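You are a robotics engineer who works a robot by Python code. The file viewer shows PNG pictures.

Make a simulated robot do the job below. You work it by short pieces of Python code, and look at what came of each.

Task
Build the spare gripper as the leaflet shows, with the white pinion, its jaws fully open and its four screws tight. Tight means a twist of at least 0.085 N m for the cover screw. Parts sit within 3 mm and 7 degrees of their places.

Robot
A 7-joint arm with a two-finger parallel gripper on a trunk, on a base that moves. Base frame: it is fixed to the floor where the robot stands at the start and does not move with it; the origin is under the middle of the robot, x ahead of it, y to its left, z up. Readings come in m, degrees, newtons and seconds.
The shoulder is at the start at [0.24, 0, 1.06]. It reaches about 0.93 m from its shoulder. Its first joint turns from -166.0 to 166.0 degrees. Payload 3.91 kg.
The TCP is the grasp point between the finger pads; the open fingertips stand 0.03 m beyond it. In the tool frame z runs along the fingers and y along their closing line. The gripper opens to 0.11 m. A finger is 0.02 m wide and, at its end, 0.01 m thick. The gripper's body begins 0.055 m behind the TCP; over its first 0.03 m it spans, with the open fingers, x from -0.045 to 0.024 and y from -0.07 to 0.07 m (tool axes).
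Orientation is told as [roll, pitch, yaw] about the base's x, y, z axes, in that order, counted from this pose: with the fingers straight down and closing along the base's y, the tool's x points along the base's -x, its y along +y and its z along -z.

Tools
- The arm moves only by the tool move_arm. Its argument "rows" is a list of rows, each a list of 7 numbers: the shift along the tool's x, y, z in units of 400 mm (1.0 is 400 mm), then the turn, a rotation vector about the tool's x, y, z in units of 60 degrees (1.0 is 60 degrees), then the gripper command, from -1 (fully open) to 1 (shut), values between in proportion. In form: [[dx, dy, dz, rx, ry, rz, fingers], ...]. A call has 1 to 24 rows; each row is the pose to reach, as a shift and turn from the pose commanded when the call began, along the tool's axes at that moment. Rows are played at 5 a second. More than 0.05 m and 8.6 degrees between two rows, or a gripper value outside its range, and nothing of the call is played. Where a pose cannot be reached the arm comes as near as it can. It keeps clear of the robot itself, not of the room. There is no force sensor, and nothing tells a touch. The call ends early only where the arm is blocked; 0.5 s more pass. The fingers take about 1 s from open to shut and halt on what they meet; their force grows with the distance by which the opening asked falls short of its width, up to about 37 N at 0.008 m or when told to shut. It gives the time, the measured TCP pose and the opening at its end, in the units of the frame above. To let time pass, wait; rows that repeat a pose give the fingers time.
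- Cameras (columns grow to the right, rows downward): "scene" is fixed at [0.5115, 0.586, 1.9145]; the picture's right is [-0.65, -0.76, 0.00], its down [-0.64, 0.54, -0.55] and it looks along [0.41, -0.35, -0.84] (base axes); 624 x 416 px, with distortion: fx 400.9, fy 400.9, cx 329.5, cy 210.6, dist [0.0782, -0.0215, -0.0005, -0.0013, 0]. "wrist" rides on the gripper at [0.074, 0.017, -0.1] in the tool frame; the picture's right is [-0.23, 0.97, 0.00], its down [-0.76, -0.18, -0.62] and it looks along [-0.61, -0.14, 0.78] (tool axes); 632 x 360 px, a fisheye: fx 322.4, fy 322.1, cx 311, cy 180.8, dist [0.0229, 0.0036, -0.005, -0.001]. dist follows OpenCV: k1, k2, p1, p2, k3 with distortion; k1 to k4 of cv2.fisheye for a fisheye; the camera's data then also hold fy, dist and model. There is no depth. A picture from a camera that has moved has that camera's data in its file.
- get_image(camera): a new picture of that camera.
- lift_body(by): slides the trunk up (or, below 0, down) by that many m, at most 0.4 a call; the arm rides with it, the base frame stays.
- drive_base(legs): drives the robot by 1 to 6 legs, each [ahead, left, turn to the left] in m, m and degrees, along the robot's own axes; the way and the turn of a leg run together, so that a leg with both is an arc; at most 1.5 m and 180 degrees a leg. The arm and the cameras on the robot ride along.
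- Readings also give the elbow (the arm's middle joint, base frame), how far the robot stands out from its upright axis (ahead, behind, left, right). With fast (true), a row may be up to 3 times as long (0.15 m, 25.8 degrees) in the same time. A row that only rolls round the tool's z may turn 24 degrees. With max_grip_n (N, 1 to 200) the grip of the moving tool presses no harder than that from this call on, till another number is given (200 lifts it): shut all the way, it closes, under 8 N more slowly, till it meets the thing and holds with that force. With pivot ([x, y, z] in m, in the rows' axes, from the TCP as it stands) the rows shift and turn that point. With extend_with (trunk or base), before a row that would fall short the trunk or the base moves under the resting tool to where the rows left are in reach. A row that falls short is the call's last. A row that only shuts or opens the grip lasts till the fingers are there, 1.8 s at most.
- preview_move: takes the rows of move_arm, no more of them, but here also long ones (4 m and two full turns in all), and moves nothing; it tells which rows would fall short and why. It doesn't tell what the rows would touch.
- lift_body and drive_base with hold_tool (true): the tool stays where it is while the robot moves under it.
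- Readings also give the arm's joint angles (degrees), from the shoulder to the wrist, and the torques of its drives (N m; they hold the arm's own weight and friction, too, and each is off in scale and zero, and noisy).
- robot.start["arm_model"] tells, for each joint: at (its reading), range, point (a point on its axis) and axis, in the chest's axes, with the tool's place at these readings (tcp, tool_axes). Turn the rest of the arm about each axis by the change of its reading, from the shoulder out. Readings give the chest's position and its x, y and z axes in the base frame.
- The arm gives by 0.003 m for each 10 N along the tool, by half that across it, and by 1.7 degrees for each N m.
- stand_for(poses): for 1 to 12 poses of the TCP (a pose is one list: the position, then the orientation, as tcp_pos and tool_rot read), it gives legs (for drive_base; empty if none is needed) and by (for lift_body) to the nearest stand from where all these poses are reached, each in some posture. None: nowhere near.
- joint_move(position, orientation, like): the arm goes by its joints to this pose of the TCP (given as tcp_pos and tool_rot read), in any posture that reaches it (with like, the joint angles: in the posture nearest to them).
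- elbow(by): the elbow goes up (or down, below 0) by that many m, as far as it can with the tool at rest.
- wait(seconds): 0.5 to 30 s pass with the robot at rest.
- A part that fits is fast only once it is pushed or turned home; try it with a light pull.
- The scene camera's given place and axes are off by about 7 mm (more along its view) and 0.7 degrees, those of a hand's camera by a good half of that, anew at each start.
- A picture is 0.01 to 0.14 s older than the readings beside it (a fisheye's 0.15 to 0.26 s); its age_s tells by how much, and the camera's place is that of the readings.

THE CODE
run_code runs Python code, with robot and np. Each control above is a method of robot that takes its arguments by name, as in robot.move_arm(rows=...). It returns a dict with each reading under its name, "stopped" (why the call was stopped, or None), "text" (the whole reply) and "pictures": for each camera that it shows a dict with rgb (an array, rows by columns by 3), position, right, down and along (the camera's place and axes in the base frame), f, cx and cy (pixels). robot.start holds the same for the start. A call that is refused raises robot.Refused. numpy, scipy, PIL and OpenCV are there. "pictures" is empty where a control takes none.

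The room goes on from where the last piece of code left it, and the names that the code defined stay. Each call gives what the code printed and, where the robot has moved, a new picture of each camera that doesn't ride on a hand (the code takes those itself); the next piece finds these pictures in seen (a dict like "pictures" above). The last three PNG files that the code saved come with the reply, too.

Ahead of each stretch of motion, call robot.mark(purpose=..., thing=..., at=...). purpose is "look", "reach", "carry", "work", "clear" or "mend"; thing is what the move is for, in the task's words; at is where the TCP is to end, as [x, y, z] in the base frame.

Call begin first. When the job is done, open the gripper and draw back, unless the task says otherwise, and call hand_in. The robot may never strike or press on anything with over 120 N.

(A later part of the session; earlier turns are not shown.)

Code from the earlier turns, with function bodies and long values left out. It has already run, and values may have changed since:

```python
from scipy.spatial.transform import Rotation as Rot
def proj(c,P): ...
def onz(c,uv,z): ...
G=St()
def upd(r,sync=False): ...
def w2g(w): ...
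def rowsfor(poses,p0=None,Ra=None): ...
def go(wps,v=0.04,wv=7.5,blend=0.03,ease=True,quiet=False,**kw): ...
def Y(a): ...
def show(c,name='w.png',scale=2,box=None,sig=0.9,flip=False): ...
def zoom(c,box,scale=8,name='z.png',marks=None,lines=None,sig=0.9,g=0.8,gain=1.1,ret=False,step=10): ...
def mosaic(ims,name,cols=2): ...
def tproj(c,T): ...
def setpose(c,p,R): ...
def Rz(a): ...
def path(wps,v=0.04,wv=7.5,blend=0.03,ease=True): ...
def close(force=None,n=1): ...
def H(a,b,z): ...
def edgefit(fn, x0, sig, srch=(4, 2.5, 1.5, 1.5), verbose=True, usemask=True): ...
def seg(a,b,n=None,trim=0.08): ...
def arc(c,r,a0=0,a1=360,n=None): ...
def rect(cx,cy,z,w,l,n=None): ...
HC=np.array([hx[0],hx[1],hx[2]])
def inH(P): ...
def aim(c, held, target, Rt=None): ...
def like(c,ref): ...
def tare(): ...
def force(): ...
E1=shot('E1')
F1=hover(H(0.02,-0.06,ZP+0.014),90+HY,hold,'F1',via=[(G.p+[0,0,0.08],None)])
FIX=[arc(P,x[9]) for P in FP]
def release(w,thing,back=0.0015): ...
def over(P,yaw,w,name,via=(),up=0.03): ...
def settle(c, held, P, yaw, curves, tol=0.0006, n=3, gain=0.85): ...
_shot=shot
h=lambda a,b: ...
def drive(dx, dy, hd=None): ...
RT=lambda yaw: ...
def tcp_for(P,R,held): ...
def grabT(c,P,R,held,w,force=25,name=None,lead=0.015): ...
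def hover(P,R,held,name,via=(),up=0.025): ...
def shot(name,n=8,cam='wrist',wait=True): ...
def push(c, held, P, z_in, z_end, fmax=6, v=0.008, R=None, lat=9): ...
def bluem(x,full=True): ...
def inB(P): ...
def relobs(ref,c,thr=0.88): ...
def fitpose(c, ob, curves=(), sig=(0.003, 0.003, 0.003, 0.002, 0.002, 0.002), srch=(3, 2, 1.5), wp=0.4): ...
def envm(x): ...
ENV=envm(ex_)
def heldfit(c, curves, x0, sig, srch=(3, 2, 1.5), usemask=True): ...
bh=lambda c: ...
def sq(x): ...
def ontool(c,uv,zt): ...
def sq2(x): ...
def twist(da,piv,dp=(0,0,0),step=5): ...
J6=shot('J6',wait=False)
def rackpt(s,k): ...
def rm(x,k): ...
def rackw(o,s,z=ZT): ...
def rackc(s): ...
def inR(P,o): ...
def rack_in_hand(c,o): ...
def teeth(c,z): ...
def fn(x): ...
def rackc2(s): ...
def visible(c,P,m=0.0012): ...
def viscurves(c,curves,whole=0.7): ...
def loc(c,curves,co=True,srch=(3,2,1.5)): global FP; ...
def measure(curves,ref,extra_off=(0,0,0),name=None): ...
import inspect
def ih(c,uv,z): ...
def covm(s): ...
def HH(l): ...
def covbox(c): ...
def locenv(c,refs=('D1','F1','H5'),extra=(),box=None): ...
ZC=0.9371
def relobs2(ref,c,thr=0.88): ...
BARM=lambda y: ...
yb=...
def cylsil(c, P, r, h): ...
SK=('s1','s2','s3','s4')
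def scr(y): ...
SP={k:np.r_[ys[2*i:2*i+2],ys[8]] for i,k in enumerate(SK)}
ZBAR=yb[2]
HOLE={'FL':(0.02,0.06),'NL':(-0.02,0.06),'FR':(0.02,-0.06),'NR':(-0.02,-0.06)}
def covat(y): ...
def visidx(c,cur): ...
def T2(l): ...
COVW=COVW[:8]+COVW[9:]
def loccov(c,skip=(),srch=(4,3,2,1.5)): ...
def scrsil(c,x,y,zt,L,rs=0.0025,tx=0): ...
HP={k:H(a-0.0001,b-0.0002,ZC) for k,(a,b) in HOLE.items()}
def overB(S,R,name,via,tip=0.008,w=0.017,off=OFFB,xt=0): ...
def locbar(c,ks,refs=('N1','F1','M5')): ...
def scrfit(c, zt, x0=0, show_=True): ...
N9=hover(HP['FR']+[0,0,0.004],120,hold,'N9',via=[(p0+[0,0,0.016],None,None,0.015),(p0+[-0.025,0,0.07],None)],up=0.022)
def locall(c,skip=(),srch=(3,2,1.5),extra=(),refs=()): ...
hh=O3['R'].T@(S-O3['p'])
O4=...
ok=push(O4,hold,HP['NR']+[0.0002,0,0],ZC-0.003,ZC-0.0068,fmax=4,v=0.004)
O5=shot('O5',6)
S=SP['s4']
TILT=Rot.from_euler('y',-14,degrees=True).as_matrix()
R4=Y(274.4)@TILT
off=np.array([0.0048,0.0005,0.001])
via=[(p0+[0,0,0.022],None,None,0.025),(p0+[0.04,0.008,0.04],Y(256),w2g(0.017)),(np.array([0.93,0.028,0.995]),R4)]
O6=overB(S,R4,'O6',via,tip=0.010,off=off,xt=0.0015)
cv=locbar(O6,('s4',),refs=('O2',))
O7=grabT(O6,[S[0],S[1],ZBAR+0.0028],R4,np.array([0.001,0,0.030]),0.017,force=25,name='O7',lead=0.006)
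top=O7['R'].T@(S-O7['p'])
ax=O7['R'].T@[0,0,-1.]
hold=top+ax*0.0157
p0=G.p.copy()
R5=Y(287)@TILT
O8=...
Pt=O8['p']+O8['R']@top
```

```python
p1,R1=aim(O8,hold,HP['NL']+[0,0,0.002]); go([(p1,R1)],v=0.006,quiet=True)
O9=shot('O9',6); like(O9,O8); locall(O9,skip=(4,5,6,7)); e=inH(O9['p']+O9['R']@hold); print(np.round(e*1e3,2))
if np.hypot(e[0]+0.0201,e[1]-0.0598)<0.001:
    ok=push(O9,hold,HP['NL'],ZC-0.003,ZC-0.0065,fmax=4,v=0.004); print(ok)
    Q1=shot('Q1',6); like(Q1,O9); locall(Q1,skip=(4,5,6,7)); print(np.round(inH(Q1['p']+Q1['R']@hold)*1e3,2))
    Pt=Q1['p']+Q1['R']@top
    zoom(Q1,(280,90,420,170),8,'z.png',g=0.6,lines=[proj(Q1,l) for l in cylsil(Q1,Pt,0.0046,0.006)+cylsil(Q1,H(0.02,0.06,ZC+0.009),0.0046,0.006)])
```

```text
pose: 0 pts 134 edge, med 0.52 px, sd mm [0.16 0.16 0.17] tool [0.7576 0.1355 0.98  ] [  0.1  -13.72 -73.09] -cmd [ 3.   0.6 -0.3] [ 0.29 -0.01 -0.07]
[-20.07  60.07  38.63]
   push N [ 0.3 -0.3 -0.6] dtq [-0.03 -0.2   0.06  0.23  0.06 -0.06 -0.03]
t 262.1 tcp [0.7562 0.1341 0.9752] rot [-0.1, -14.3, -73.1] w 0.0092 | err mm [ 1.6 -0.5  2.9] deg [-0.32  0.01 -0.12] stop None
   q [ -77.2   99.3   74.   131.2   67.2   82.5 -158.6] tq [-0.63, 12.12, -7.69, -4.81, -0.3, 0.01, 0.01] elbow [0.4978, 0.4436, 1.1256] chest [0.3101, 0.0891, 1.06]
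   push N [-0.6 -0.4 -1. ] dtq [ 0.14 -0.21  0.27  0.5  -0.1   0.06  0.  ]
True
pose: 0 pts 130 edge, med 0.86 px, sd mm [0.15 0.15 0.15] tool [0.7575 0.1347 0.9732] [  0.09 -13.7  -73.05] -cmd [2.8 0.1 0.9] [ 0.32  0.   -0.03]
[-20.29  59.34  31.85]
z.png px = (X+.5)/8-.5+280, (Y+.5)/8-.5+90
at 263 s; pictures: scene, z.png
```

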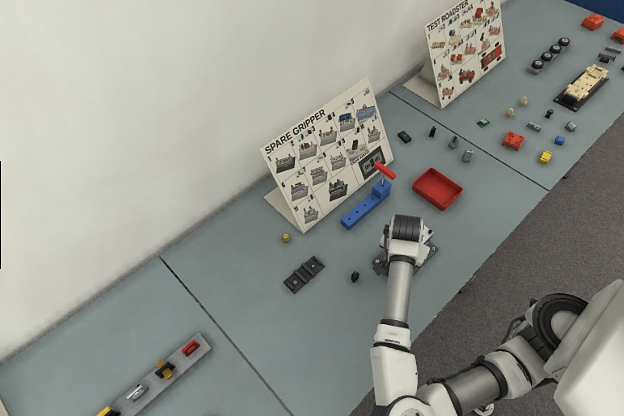

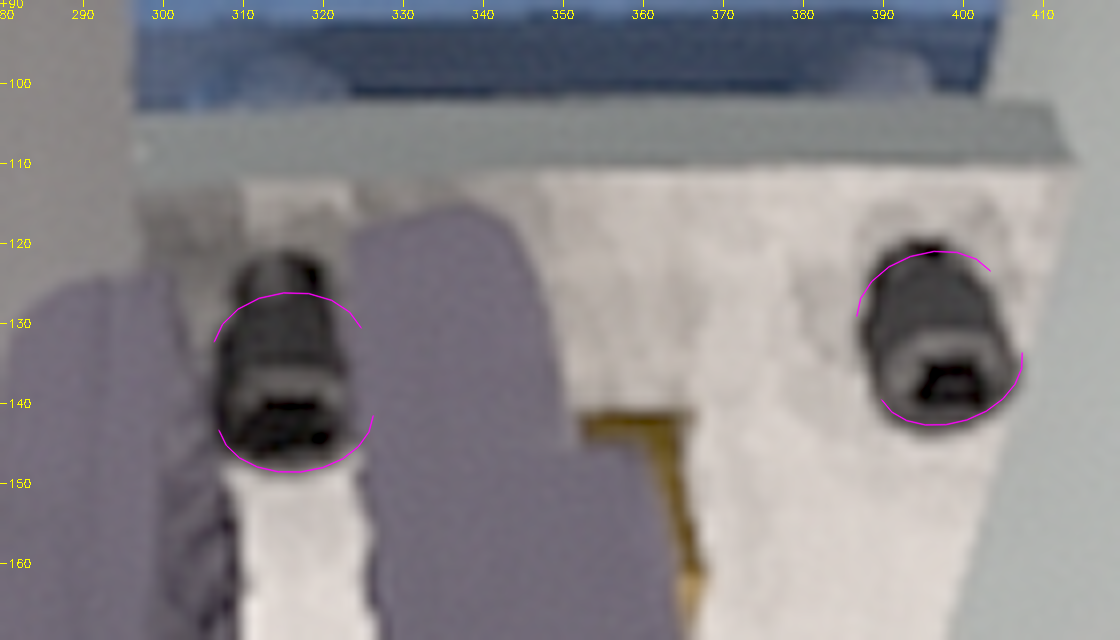

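```python
release(0.015,'screw 4',-0.0008)
DH=np.array([0.9882,-0.0248,0.9795])
robot.mark(purpose='reach',thing='driver',at=[DH[0],DH[1],0.970])
p0=G.p.copy(); OFF=np.array([0.0038,-0.001,0.001])
via=[(p0+[0,0.002,0.022],None,None,0.025),(p0+[0.04,-0.02,0.055],Y(265)@Rot.from_euler('y',-9,degrees=True).as_matrix(),w2g(0.034))]
Q2=over([DH[0],DH[1],0.987+0.030+0.010],184.2,0.034,'Q2',via=via,up=0.025)
show(Q2,'w.png')
tq=[robot.get_image(camera='wrist').get('joint torques') for i in range(5)]; print(tq)
```

```text
t 267.4 tcp [ 0.987  -0.026   1.0289] rot [-0.1, -0.2, -176.0] w 0.0338 | err mm [ 2.6 -2.2  2.9] deg [ 0.09  0.21 -0.2 ] stop None
   q [-22.4 104.9  82.3  74.5  77.3 101.4 -54.1] tq [-1.28, 18.85, -8.71, -4.05, -0.06, 0.11, -0.03] elbow [0.7372, 0.2211, 1.1562] chest [0.31, 0.0891, 1.0594]
[None, None, None, None, None]
at 268 s; pictures: scene, w.png
```

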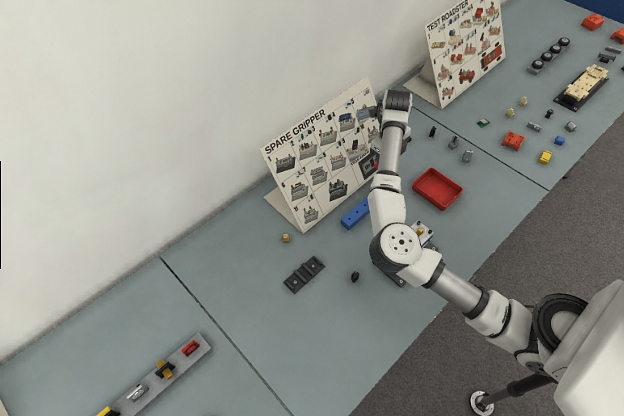

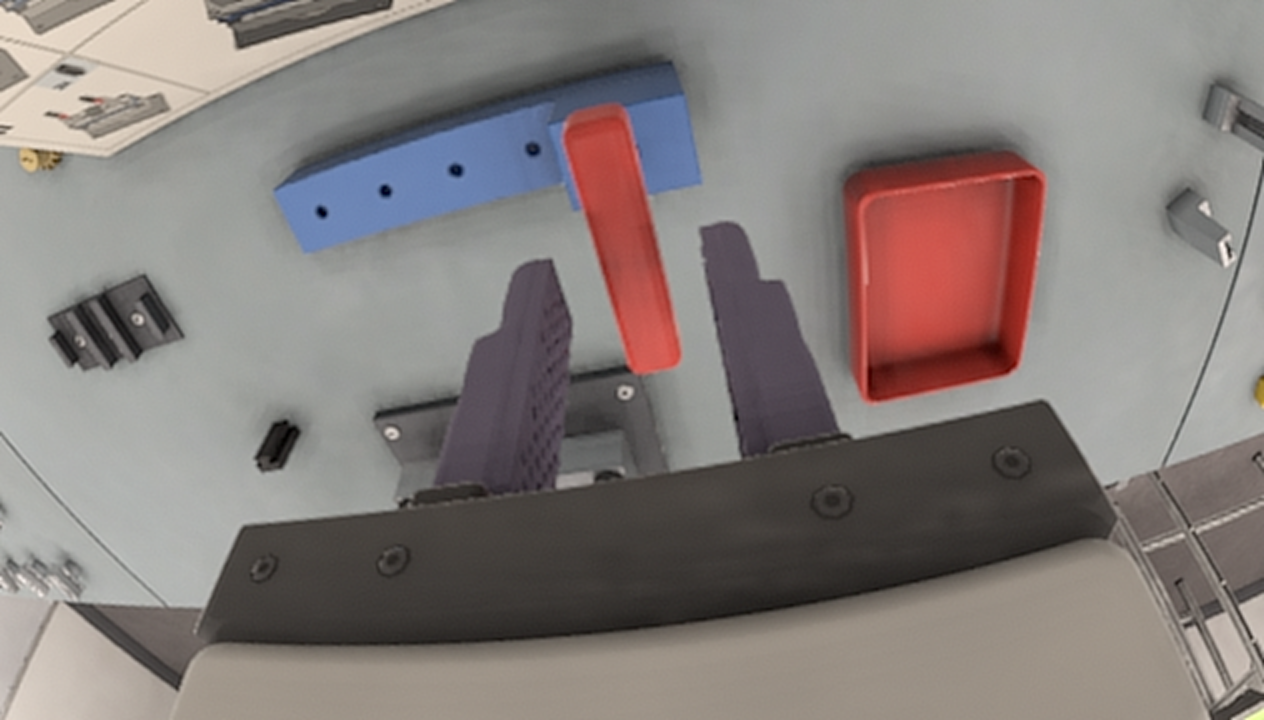

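```python
setpose(Q2,Q2['p']+[0.001,-0.001,0.0005],Q2['R'])
BH=[arc(np.r_[SP[k][:2],ZBAR],0.0029) for k in SK]
cv=viscurves(Q2,FIX+ENV[3:4],whole=0.9)+BH+BARM(yb); fitpose(Q2,[],cv,sig=(.002,.002,.002,.0015,.0015,.002),srch=(4,3,2,1.5))
zoom(Q2,(130,20,370,240),5,'w.png',lines=[proj(Q2,l) for l in cv])
def linesil(c,A,B,r,n=12):
    out=[]; ax=(B-A)/np.linalg.norm(B-A); s=np.cross(ax,c['position']-(A+B)/2); s/=np.linalg.norm(s)
    return [seg(A+k*r*s,B+k*r*s,n,0) for k in(-1,1)]
def shm(y):
    A=np.r_[y[0:2],0.912]; B=np.r_[y[2:4],0.972]
    return [(c,proj(c,l)) for c,t in((F1,0.6),(J6,0.8),(E1,0.75)) for l in linesil(c,A,A+(B-A)*t,y[4],24)]
ysh=edgefit(shm,[0.9882,-0.0247,0.9882,-0.0248,0.0024],[.002,.002,.002,.002,.001],srch=(3,2,1.5))
ims=[]
for k,x0,y0 in (('F1',0,85),('J6',0,100),('E1',20,270)):
    c=globals()[k]; ims.append(zoom(c,(x0,y0,x0+90,y0+90),6,ret=True,lines=[u for cc,u in shm(ysh) if cc is c]))
mosaic(ims,'z.png',3)
zoom(Q2,(270,40,360,195),7,'z2.png')
```

```text
pose: 0 pts 221 edge, med 0.62 px, sd mm [0.16 0.2  0.29] tool [ 0.9887 -0.0249  1.0282] [   0.04   -0.   -175.82] -cmd [ 4.3 -1.1  2.2] [-0.04  0.   -0.02]
w.png px = (X+.5)/5-.5+130, (Y+.5)/5-.5+20
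edgefit n=110 med 0.30 px
  x [ 0.9907 -0.0234  0.9894 -0.0244  0.0035] 
 sd [0.0002 0.0001 0.0004 0.0002 0.    ]
z2.png px = (X+.5)/7-.5+270, (Y+.5)/7-.5+40
at 268 s; pictures: w.png, z.png, z2.png
```

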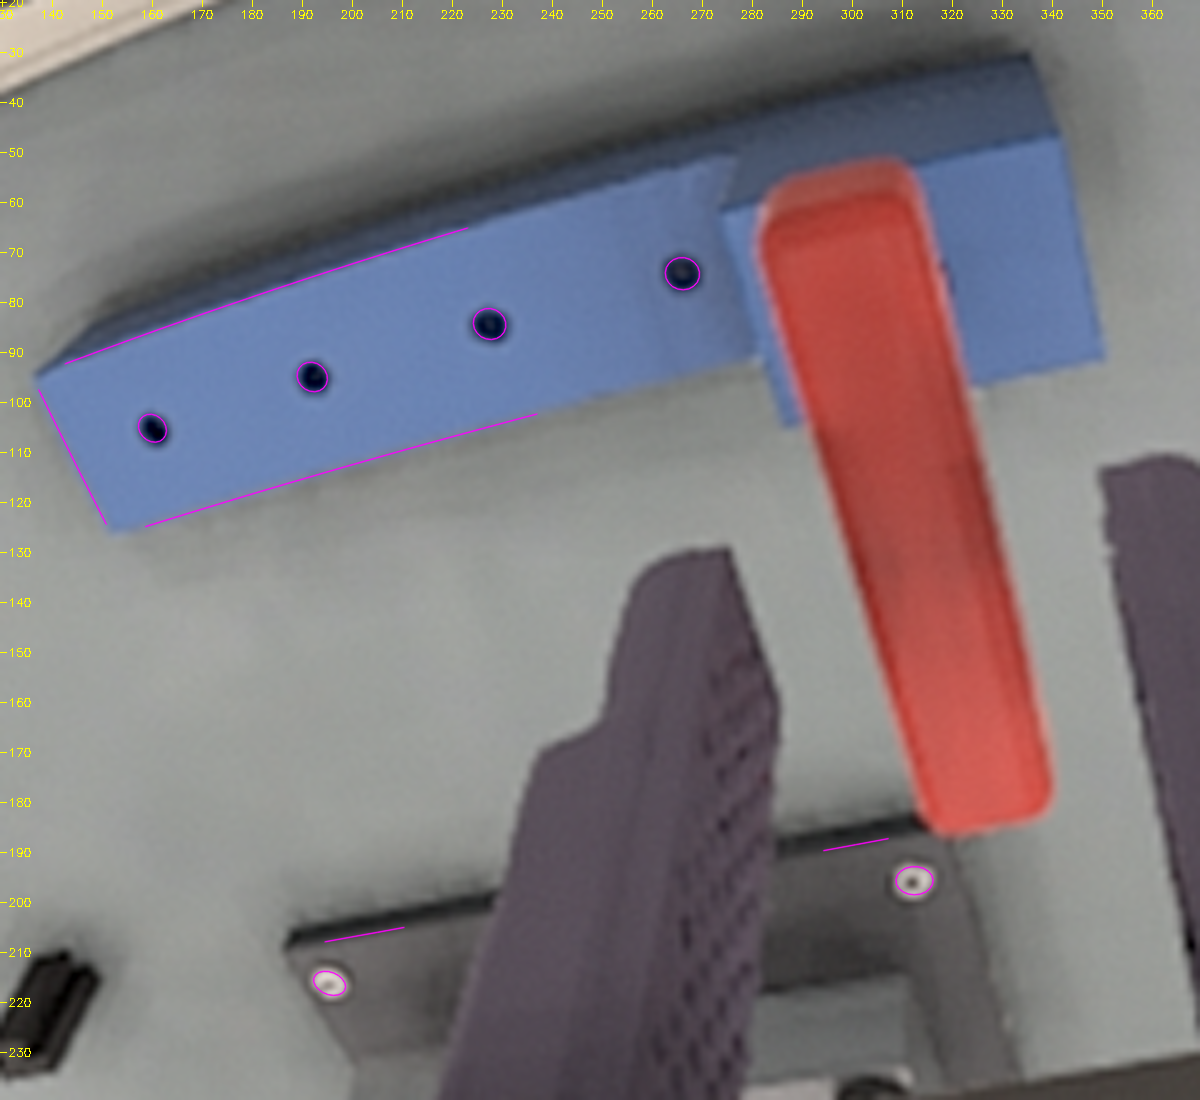

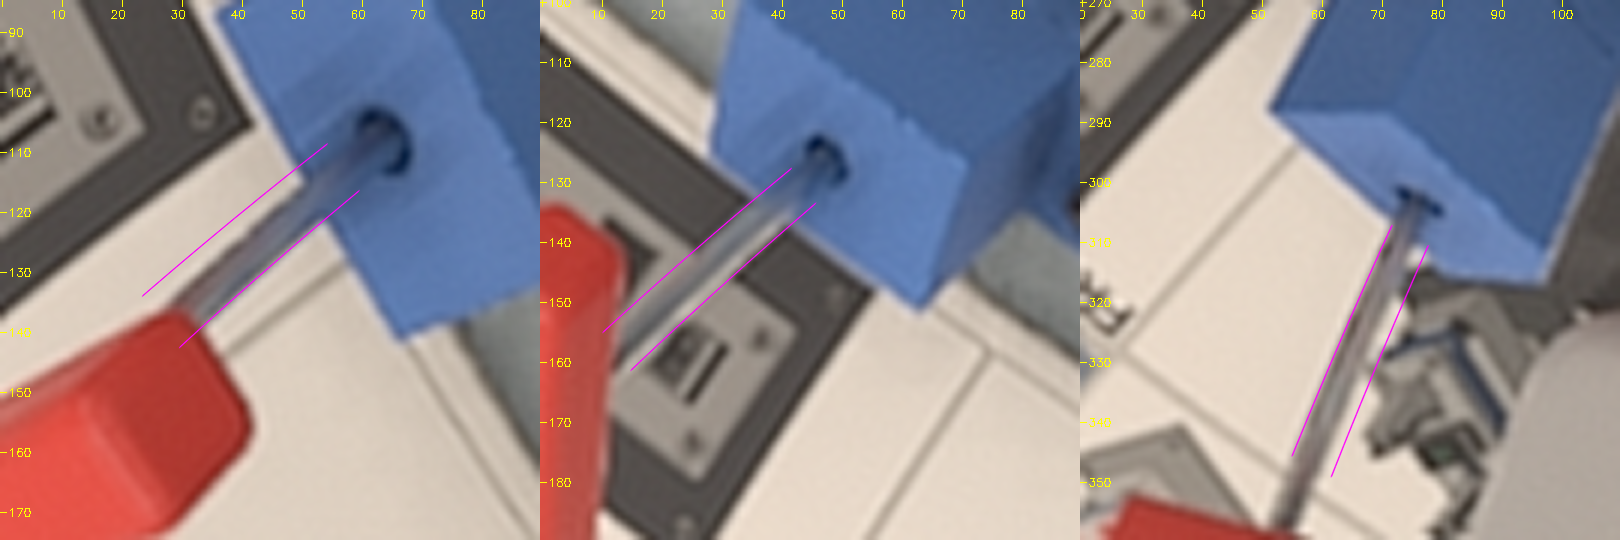

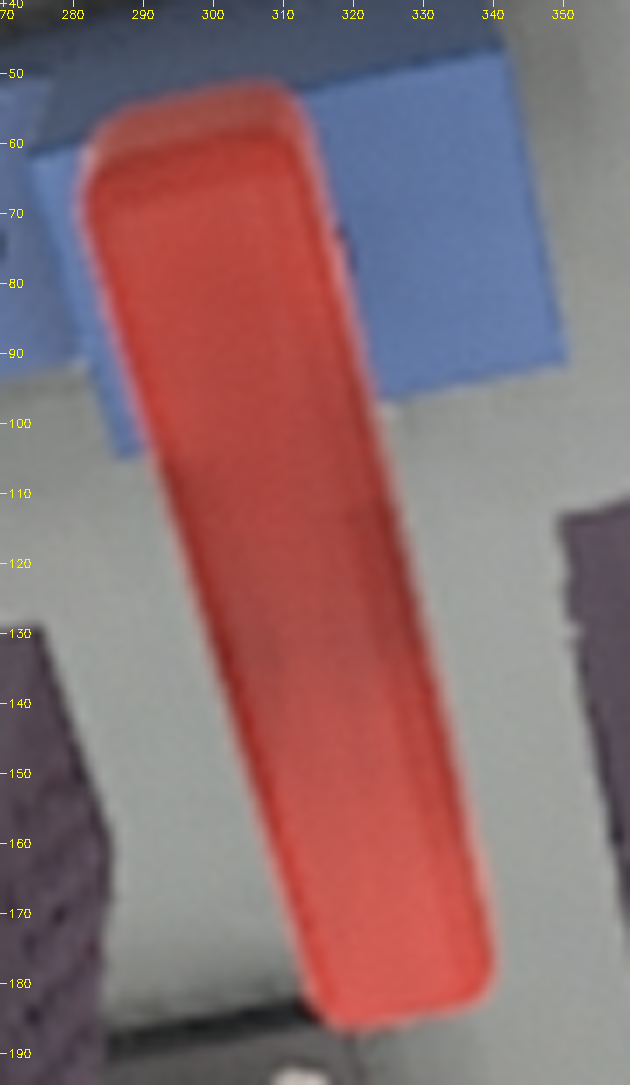

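```python
BY=4.4
def tb(y): return [np.r_[y[:2],0]+l@Rz(BY).T for l in rect(0,0,y[2],0.0361,y[3],14)]
yt=edgefit(lambda y:[(Q2,proj(Q2,l[s])) for l,s in zip(tb(y),(slice(0,5),slice(0,14),slice(7,14),slice(0,14)))]+[(c,proj(c,l)) for c in (F1,) for l in tb(y)]+[(O6,proj(O6,tb(y)[1][5:10]))],[0.9878,-0.024,0.906,0.05],[.002,.002,.002,.002],srch=(3,2,1.5))
print('axis x',0.9749+(0.1408-yt[1])*np.tan(np.radians(4.37)))
for c in (F1,J6,E1):
    if 'p_old' not in c: c['p_old']=(c['p'].copy(),c['R'].copy())
F1b,J6b,E1b=dict(F1),dict(J6),dict(E1)
for c in (F1b,J6b,E1b):
    fitpose(c,[],tb(yt)+([] if c is E1b else BARM(yb)),sig=(.001,.001,.001,.003,.003,.003),srch=(4,3,2,1.5))
def shm(y):
    A=np.r_[y[0:2],0.912]; B=np.r_[y[2:4],0.972]
    return [(c,proj(c,l)) for c,t in((F1b,0.6),(J6b,0.8),(E1b,0.75)) for l in linesil(c,A,A+(B-A)*t,y[4],24)]
ysh=edgefit(shm,[*yt[:2],*yt[:2],0.0024],[.002,.002,.002,.002,.0003],srch=(2.5,2,1.5))
ims=[]
for c,x0,y0 in ((F1b,0,65),(J6b,0,90),(E1b,20,270)):
    ims.append(zoom(c,(x0,y0,x0+100,y0+110),5,ret=True,lines=[u for cc,u in shm(ysh) if cc is c]+[proj(c,l) for l in tb(yt)]))
mosaic(ims,'z.png',3)
from scipy.spatial import ConvexHull
def boxsil(c,P,R,hl,hw,hz,r,n=70):
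    # outline of a rounded box, as points on it
    C=np.array([[i*(hl-r),j*(hw-r),k*(hz-r)] for i in(-1,1) for j in(-1,1) for k in(-1,1)])@R.T+P
    V=C-c['position']; V/=np.linalg.norm(V,axis=1)[:,None]; m=V.mean(0); m/=np.linalg.norm(m); e1=np.cross(m,[0.3,1,0.1]); e1/=np.linalg.norm(e1); e2=np.cross(m,e1)
    h=ConvexHull(np.c_[V@e1,V@e2]/(V@m)[:,None]).vertices
    return C,[(h[i],h[(i+1)%len(h)]) for i in range(len(h))]
def boxlines(c,P,R,hl,hw,hz,r,ed):
    C=np.array([[i*(hl-r),j*(hw-r),k*(hz-r)] for i in(-1,1) for j in(-1,1) for k in(-1,1)])@R.T+P; out=[]
    for a,b in ed:
        s=np.cross(C[a]-c['position'],C[b]-c['position']); s/=np.linalg.norm(s); s*=np.sign(s@(C[a]-P)); out.append(seg(C[a]+r*s,C[b]+r*s,24 if abs(int(a)-int(b))==4 else 7,0.05))
    return out
y0=np.r_[0.9882,-0.0246,0.9795,4.0,0.036,0.007,0.007,0]
hp_=lambda y:(y[:3],Rz(y[3])@Rot.from_euler('y',y[7],degrees=True).as_matrix(),y[4],y[5],y[6],0.003)
ED={id(c):boxsil(c,*hp_(y0))[1] for c in (Q2,F1b,J6b,E1b,N9)}
hm=lambda y:[(c,proj(c,l)) for c in (Q2,F1b,J6b,N9) for l in boxlines(c,*hp_(y),ED[id(c)])]
yh=edgefit(hm,y0,[.002,.002,.003,2,.002,.001,.001,.5],srch=(5,3,2,1.5))
ims=[zoom(c,b,4,ret=True,lines=[u for cc,u in hm(yh) if cc is c]) for c,b in ((Q2,(260,40,360,195)),(F1b,(0,100,100,200)),(J6b,(0,120,100,240)),(N9,(0,0,100,100)))]
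mosaic(ims,'z2.png',4)
```

```text
edgefit n=99 med 0.16 px
  x [ 0.9873 -0.0235  0.9063  0.0502] 
 sd [0.0001 0.     0.0001 0.0001]
axis x 0.9874593967608722
pose: 0 pts 150 edge, med 0.36 px, sd mm [0.29 0.33 0.42] tool [0.8104 0.0104 0.9792] [-0.11 -0.19 94.34] -cmd [ 3.8 -0.9 -0.4] [ 0.2  -0.1  -0.14]
pose: 0 pts 147 edge, med 0.28 px, sd mm [0.35 0.55 0.47] tool [0.7856 0.1306 1.0211] [ 0.06  0.04 59.71] -cmd [3.7 0.1 1.2] [-0.    0.07 -0.29]
pose: 0 pts 46 edge, med 0.54 px, sd mm [0.8  0.74 0.67] tool [ 0.7288 -0.1595  0.9249] [-0.03 -0.04 94.64] -cmd [0.9 0.7 0.2] [ 0.05 -0.02  0.17]
edgefit n=137 med 0.26 px
  x [ 0.9885 -0.0235  0.989  -0.0231  0.0026] 
 sd [0.0002 0.0001 0.0003 0.0001 0.    ]
edgefit n=158 med 0.23 px
  x [ 0.9874 -0.0235  0.9801  4.1549  0.0375  0.0075  0.0089  0.2526] 
 sd [0.0001 0.     0.0001 0.071  0.0001 0.     0.0001 0.2608]
at 268 s; pictures: z.png, z2.png
```

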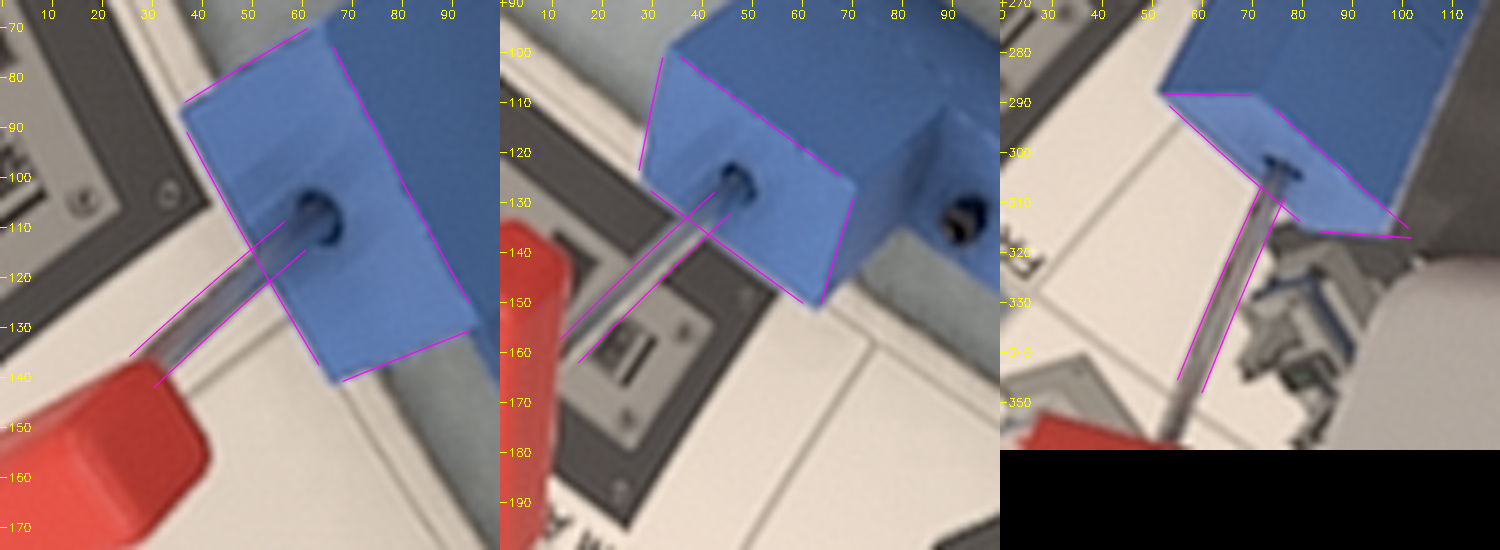

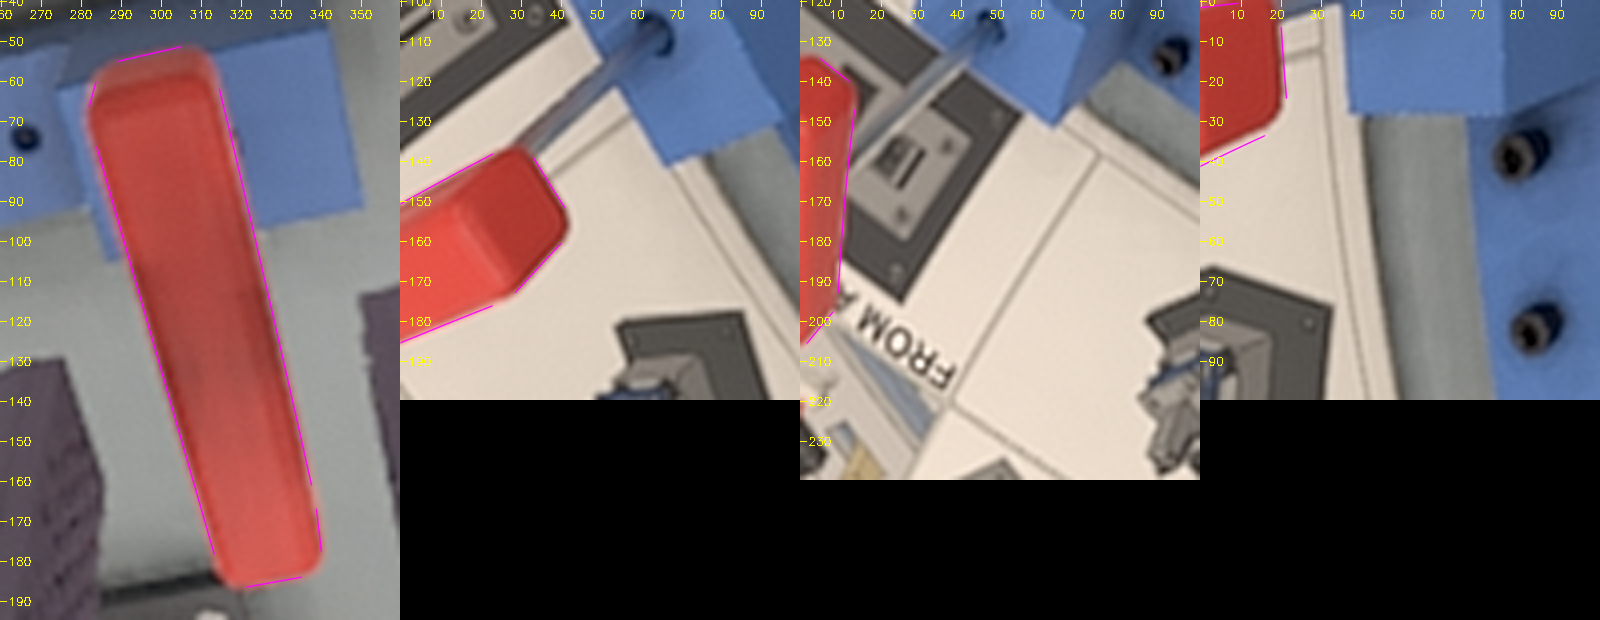

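```python
names=['M3','M4','M5','M6','M7','N1','N2','N3','N4','N5','N6','N7','N8','N9','O1','O2','O3','O4','O5','O6','O7','O8','O9','Q1','Q2','K7','K9','K3','J1','J6','D1','D2','F1','F2','F3','F5','H3','H4','H5','H7']
A=[];b=[]
for k in names:
    c=globals()[k]; d=(c['p']-c['tp'])[:2]*1e3; q=(c['p'][:2]-HC[:2])*10
    for i in range(2):
        row=np.zeros(8); row[:2]=c['R'][i,:2]; row[2+i]=1; row[4+2*i:6+2*i]=q; A.append(row); b.append(d[i])
A=np.array(A);b=np.array(b); s=np.linalg.lstsq(A,b,rcond=None)[0]; r=b-A@s; print(s,r.std(),np.sqrt(np.diag(np.linalg.inv(A.T@A)))*r.std())
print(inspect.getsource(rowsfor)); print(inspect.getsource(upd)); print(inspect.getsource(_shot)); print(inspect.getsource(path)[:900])
```

```text
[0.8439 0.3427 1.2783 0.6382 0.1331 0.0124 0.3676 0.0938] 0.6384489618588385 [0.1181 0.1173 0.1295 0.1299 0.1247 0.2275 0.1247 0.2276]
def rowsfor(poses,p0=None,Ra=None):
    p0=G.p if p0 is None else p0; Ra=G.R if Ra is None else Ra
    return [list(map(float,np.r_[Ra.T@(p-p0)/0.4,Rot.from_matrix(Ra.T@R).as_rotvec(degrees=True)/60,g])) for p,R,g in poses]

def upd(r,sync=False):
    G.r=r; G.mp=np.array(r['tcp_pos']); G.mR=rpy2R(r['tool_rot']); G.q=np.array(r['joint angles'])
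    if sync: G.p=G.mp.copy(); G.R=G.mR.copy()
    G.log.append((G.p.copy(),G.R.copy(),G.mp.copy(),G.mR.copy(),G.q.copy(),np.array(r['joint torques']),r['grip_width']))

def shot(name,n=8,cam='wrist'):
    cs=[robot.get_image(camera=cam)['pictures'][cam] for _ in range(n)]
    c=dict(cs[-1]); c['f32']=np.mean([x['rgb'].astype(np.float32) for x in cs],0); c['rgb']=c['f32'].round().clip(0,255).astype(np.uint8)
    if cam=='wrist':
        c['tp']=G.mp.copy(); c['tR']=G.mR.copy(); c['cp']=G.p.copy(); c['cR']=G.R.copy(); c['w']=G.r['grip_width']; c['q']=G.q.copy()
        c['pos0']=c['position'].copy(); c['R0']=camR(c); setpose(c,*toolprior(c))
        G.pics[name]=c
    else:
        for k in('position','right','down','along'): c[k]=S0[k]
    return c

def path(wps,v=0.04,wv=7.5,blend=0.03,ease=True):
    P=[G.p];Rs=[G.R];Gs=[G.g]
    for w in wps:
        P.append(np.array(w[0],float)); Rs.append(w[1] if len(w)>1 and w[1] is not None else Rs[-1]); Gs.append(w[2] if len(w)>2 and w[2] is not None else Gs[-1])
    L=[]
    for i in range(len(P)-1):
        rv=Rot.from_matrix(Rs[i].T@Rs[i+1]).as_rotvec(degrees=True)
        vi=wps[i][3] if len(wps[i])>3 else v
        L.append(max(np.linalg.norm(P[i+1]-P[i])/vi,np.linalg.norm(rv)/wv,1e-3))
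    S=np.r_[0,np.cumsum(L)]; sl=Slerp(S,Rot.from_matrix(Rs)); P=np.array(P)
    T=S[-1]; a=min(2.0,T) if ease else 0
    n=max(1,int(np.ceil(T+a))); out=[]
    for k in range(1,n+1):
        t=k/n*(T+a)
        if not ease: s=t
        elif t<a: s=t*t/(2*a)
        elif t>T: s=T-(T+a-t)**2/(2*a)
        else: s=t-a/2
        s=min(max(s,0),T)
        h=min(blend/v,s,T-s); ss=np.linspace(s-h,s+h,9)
at 268 s; pictures: none, as the robot has not moved
```

```python
DH=np.array([0.9874,-0.0235,0.9801]); AX=np.array([-0.0008,-0.0003,-0.016]); RD=Y(184.15)
p1,R1=aim(Q2,AX,DH,RD)
go([(p1+[0,0,0.02],R1,w2g(0.026)),(p1,None,None,0.015)],quiet=True)
Q3=shot('Q3'); like(Q3,Q2)
def lochold(c,extra=()):
    cv=viscurves(c,FIX+ENV[3:4]+BH+BARM(yb),whole=0.9)+[tb(yt)[3]]+list(extra); fitpose(c,[],cv,sig=(.002,.002,.002,.0015,.0015,.002),srch=(4,3,2,1.5)); return cv
cv=lochold(Q3); print('handle in tool',Q3['R'].T@(DH-Q3['p']))
yh0=np.r_[DH,4.15,0.0375,0.0075,0.0089,0]
ed=boxsil(Q3,*hp_(yh0))[1]
zoom(Q3,(60,0,420,300),3,'z.png',lines=[proj(Q3,l) for l in cv+boxlines(Q3,*hp_(yh0),ed)])
```

```text
pose: 0 pts 187 edge, med 1.79 px, sd mm [0.15 0.1  0.26] tool [ 0.9893 -0.0251  0.9629] [   0.01   -0.01 -175.83] -cmd [ 5.4 -2.5  1. ] [-0.05  0.01  0.01]
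handle in tool [-0.0018 -0.0018 -0.0172]
z.png px = (X+.5)/3-.5+60, (Y+.5)/3-.5+0
at 270 s; pictures: scene, z.png
```

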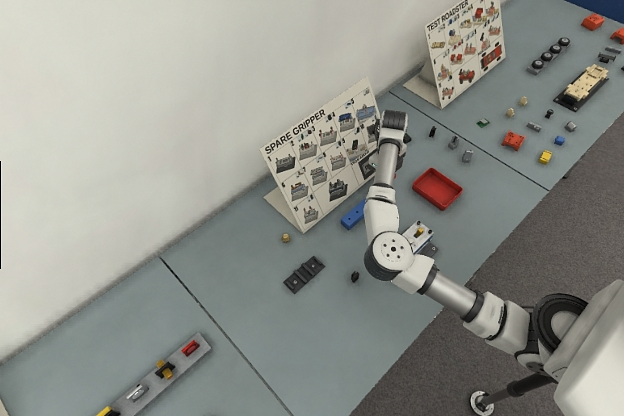

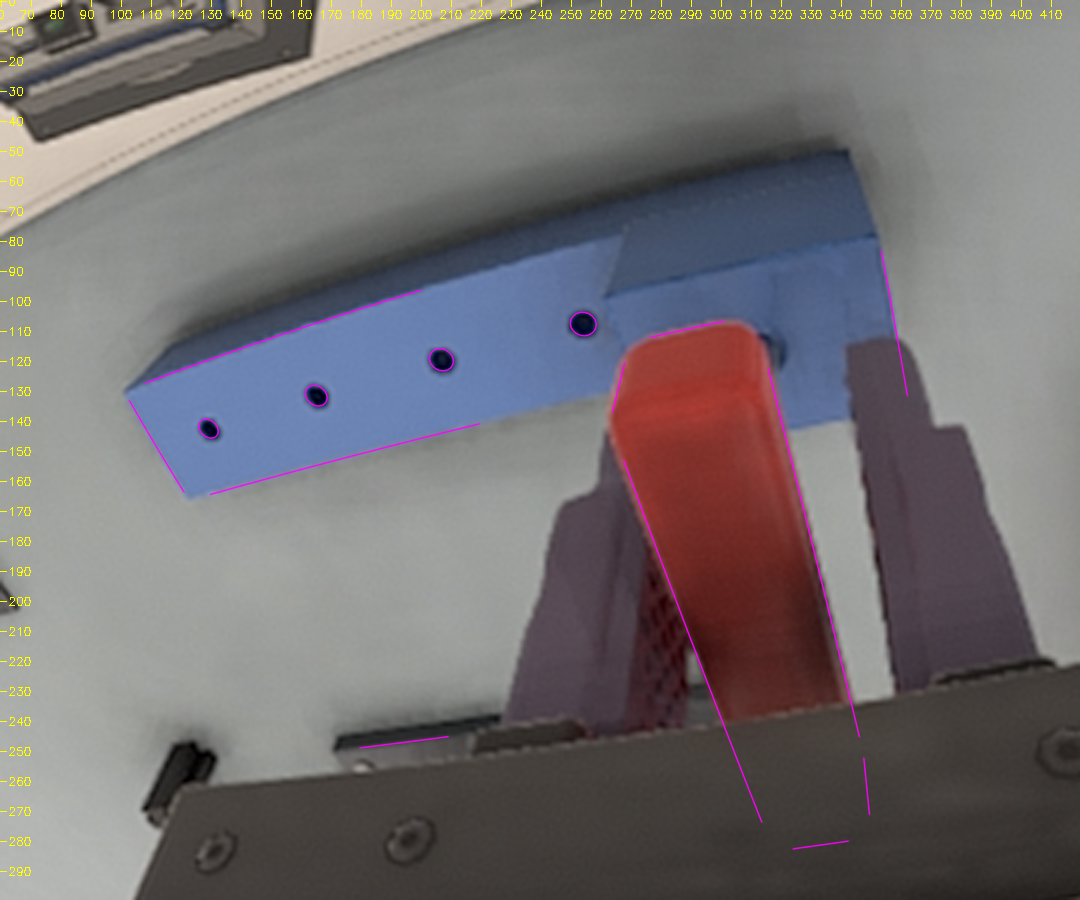

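```python
AX[2]=-0.0172
p1,R1=aim(Q3,AX,DH,RD); go([(p1,R1)],v=0.006,quiet=True)
Q4=shot('Q4'); like(Q4,Q3); cv=lochold(Q4); h=Q4['R'].T@(DH-Q4['p']); print('handle in tool',h)
if abs(h[0]-AX[0])<0.0006 and abs(h[1]-AX[1])<0.0012:
    close(25); Q5=shot('Q5'); like(Q5,Q4); cv=lochold(Q5); print('handle in tool',Q5['R'].T@(DH-Q5['p']),G.r['grip_width'])
    zoom(Q5,(240,70,380,250),6,'z.png',lines=[proj(Q5,l) for l in cv+boxlines(Q5,*hp_(yh0),ed)])
```

```text
pose: 0 pts 192 edge, med 0.44 px, sd mm [0.15 0.1  0.24] tool [ 0.9883 -0.0229  0.9628] [   0.01   -0.02 -175.85] -cmd [ 5.5 -1.7  0.9] [-0.07  0.02  0.01]
handle in tool [-0.001   0.0005 -0.0173]
t 272.4 tcp [ 0.9854 -0.0243  0.9635] rot [-0.1, -0.1, -176.0] w 0.0153 | err mm [ 2.5 -3.   1.6] deg [ 0.04  0.12 -0.14] stop None
   q [-24.2 100.2  85.8  79.4  80.6  96.1 -55.7] tq [-1.14, 19.3, -9.01, -3.66, -0.06, 0.08, -0.05] elbow [0.7358, 0.2337, 1.1271] chest [0.3099, 0.0891, 1.0594]
pose: 0 pts 194 edge, med 0.25 px, sd mm [0.14 0.1  0.24] tool [ 0.9883 -0.0229  0.9627] [   0.06   -0.01 -175.86] -cmd [ 5.4 -1.6  0.8] [-0.11  0.02 -0.01]
handle in tool [-0.0009  0.0005 -0.0174] 0.0152
z.png px = (X+.5)/6-.5+240, (Y+.5)/6-.5+70
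at 273 s; pictures: scene, z.png
```

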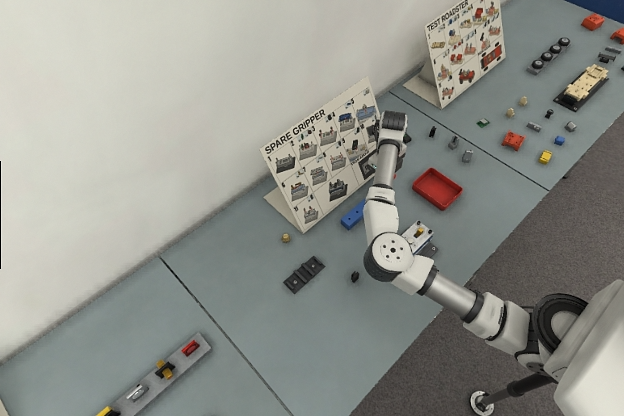

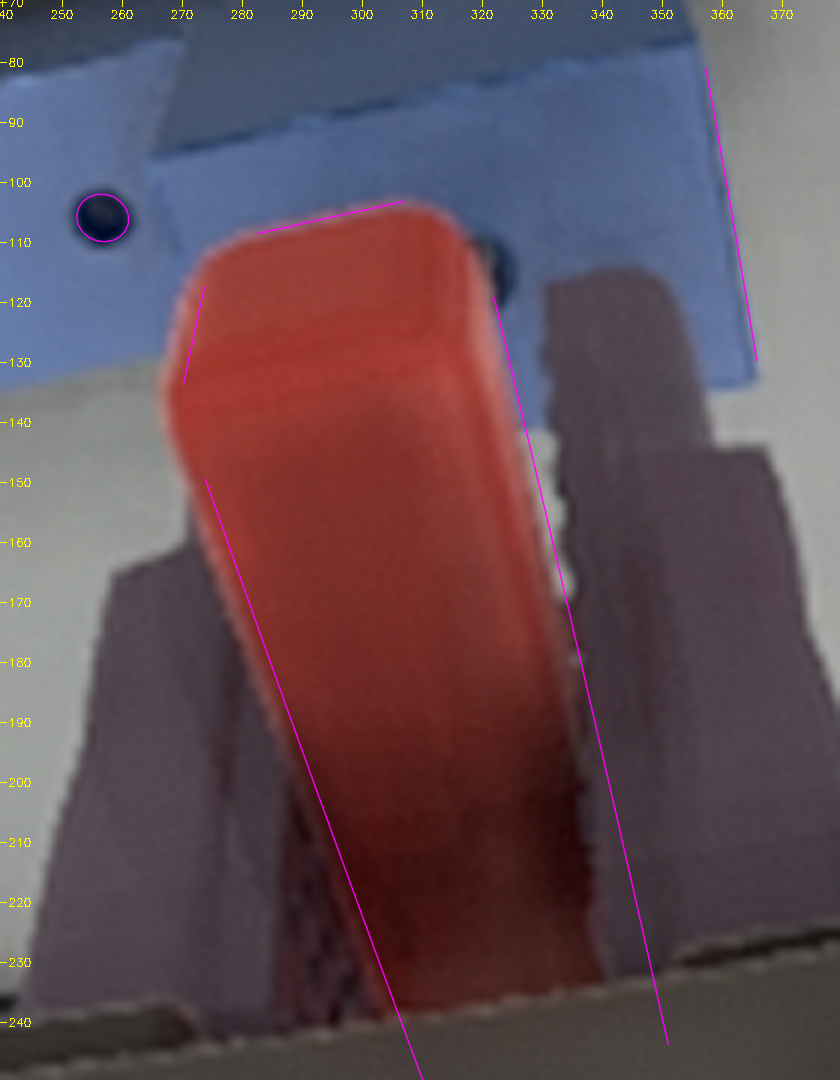

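```python
robot.mark(purpose='carry',thing='driver',at=list(HP['FR']+[0,0,0.11]))
p0=G.p.copy(); tare(); OFF=np.array([0.0035,-0.001,0.001])
Q6=hover(HP['FR']+[0,0,0.0095+0.008],268,np.array([-0.0009,-0.0003,0.113]),'Q6',via=[(p0+[0,0,0.03],None,None,0.015),(p0+[0,0,0.078],None,None,0.03),(p0+[-0.04,0.008,0.11],Y(200))],up=0.012)
locall(Q6,skip=(4,5,6,7),srch=(4,3,2,1.5))
show(Q6,'w.png'); zoom(Q6,(280,50,380,150),9,'z.png',lines=[proj(Q6,l) for l in cylsil(Q6,HP['FR']+[0,0,0.0095],0.0046,0.006)],marks=[tproj(Q6,[-0.0009,-0.0003,z])[0] for z in (0.06,0.08,0.1,0.12)])
```

```text
t 277.0 tcp [0.8075 0.0118 1.0688] rot [0.2, -0.1, -92.1] w 0.0152 | err mm [ 2.  -2.8  2.2] deg [-0.11 -0.2  -0.1 ] stop None
   q [ -47.5  115.8   72.6  112.5   59.6   94.6 -153.9] tq [-0.31, 12.55, -7.87, -7.01, -0.16, 0.3, 0.04] elbow [0.6357, 0.3248, 1.2262] chest [0.31, 0.0891, 1.0593]
pose: 0 pts 146 edge, med 0.27 px, sd mm [0.17 0.21 0.25] tool [0.8084 0.0134 1.0671] [  0.14   0.08 -91.94] -cmd [ 2.9 -1.2  0.5] [ 0.08 -0.14  0.06]
z.png px = (X+.5)/9-.5+280, (Y+.5)/9-.5+50
at 278 s; pictures: scene, w.png, z.png
```

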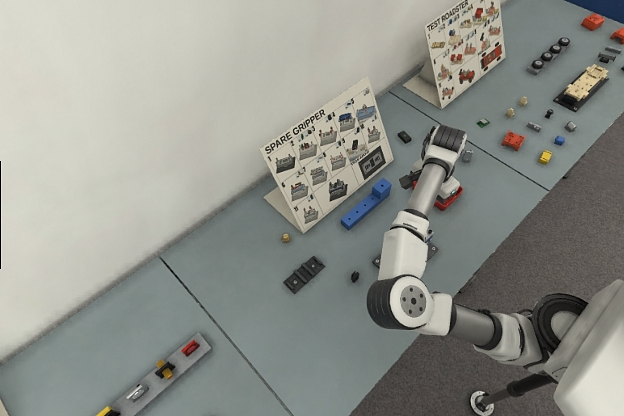

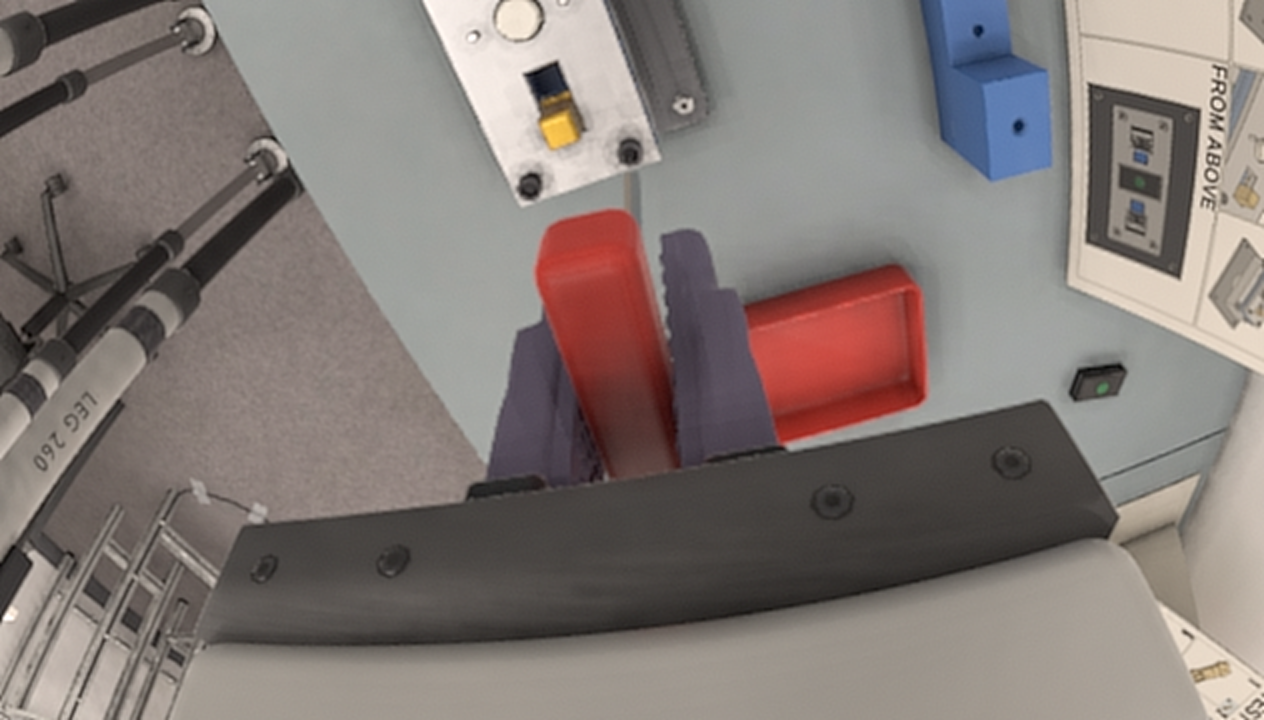

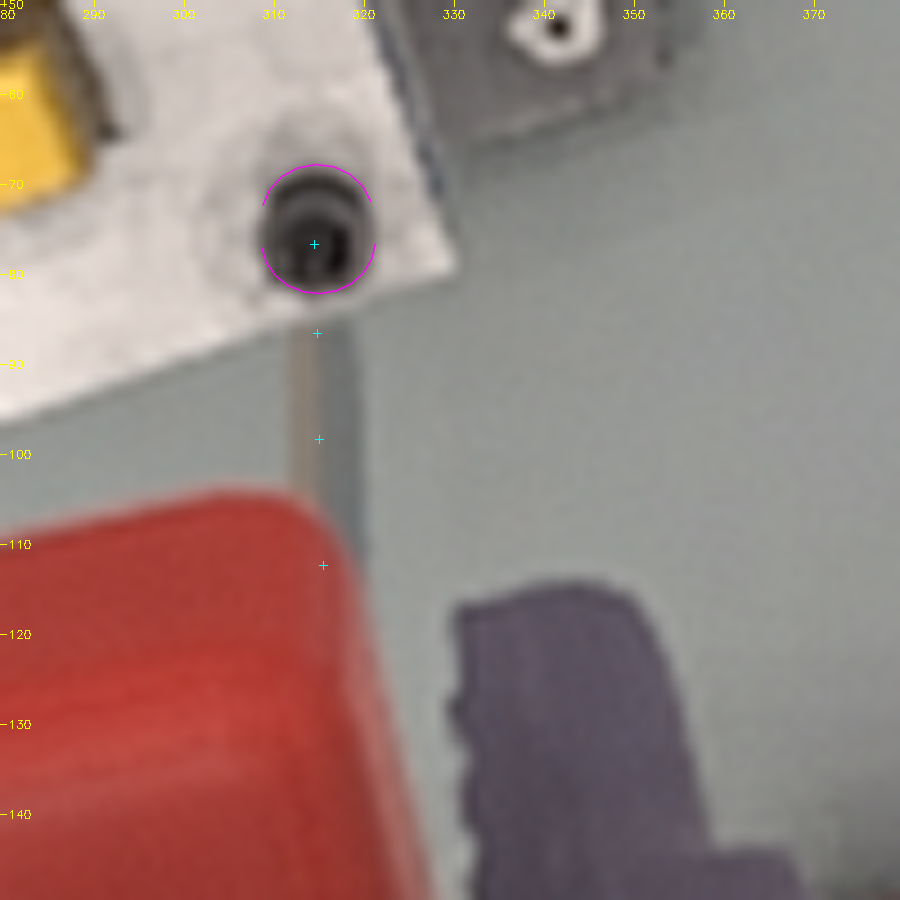

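```python
ZS=ZC+0.0093
tip=np.array([-0.0009,0.0,0.098])
SH={k:H(a,b,ZS) for k,(a,b) in HOLE.items()}
print('head seen at',np.round(inH(onz(Q6,(314.6,76),ZS))*1e3,2),np.round(inH(onz(Q6,(264.3,93),ZS))*1e3,2))
robot.mark(purpose='work',thing='far-right screw',at=list(SH['FR']+[0,0,0.095]))
p1,R1=aim(Q6,tip,SH['FR']+[0,0,0.006],Y(275)); go([(p1+[0,0,0.004],R1,None,0.015),(p1,None,None,0.008)],blend=0.002)
Q7=shot('Q7',12); like(Q7,Q6); locall(Q7,skip=(4,5,6,7)); print(np.round(inH(Q7['p']+Q7['R']@tip)*1e3,2))
ims=[zoom(c,(295,65,335,110),16,ret=True,g=0.7,lines=[tproj(c,arc(tip,0.0023))]+[proj(c,arc(SH['FR'],0.0046))] if m else None) for c,m in((Q6,0),(Q7,0),(Q7,1))]
mosaic(ims,'z.png',3)
```

```text
head seen at [ 19.76 -60.01  46.38] [-19.98 -59.74  46.38]
t 278.4 tcp [0.8072 0.0137 1.0519] rot [0.0, 0.0, -85.2] w 0.0152 | err mm [ 1.4 -1.3  2. ] deg [ 0.09 -0.13 -0.14] stop None
   q [ -47.9  115.7   74.4  114.    60.4   92.5 -160.9] tq [-0.8, 12.48, -8.17, -6.6, -0.09, 0.15, 0.04] elbow [0.6347, 0.3275, 1.225] chest [0.3101, 0.0885, 1.0578]
pose: 0 pts 139 edge, med 1.14 px, sd mm [0.15 0.19 0.23] tool [0.8078 0.0137 1.0501] [ -0.01   0.02 -84.99] -cmd [ 2.  -1.3  0.2] [ 0.11 -0.12  0.07]
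[ 19.12 -59.98  52.11]
at 279 s; pictures: scene, z.png
```

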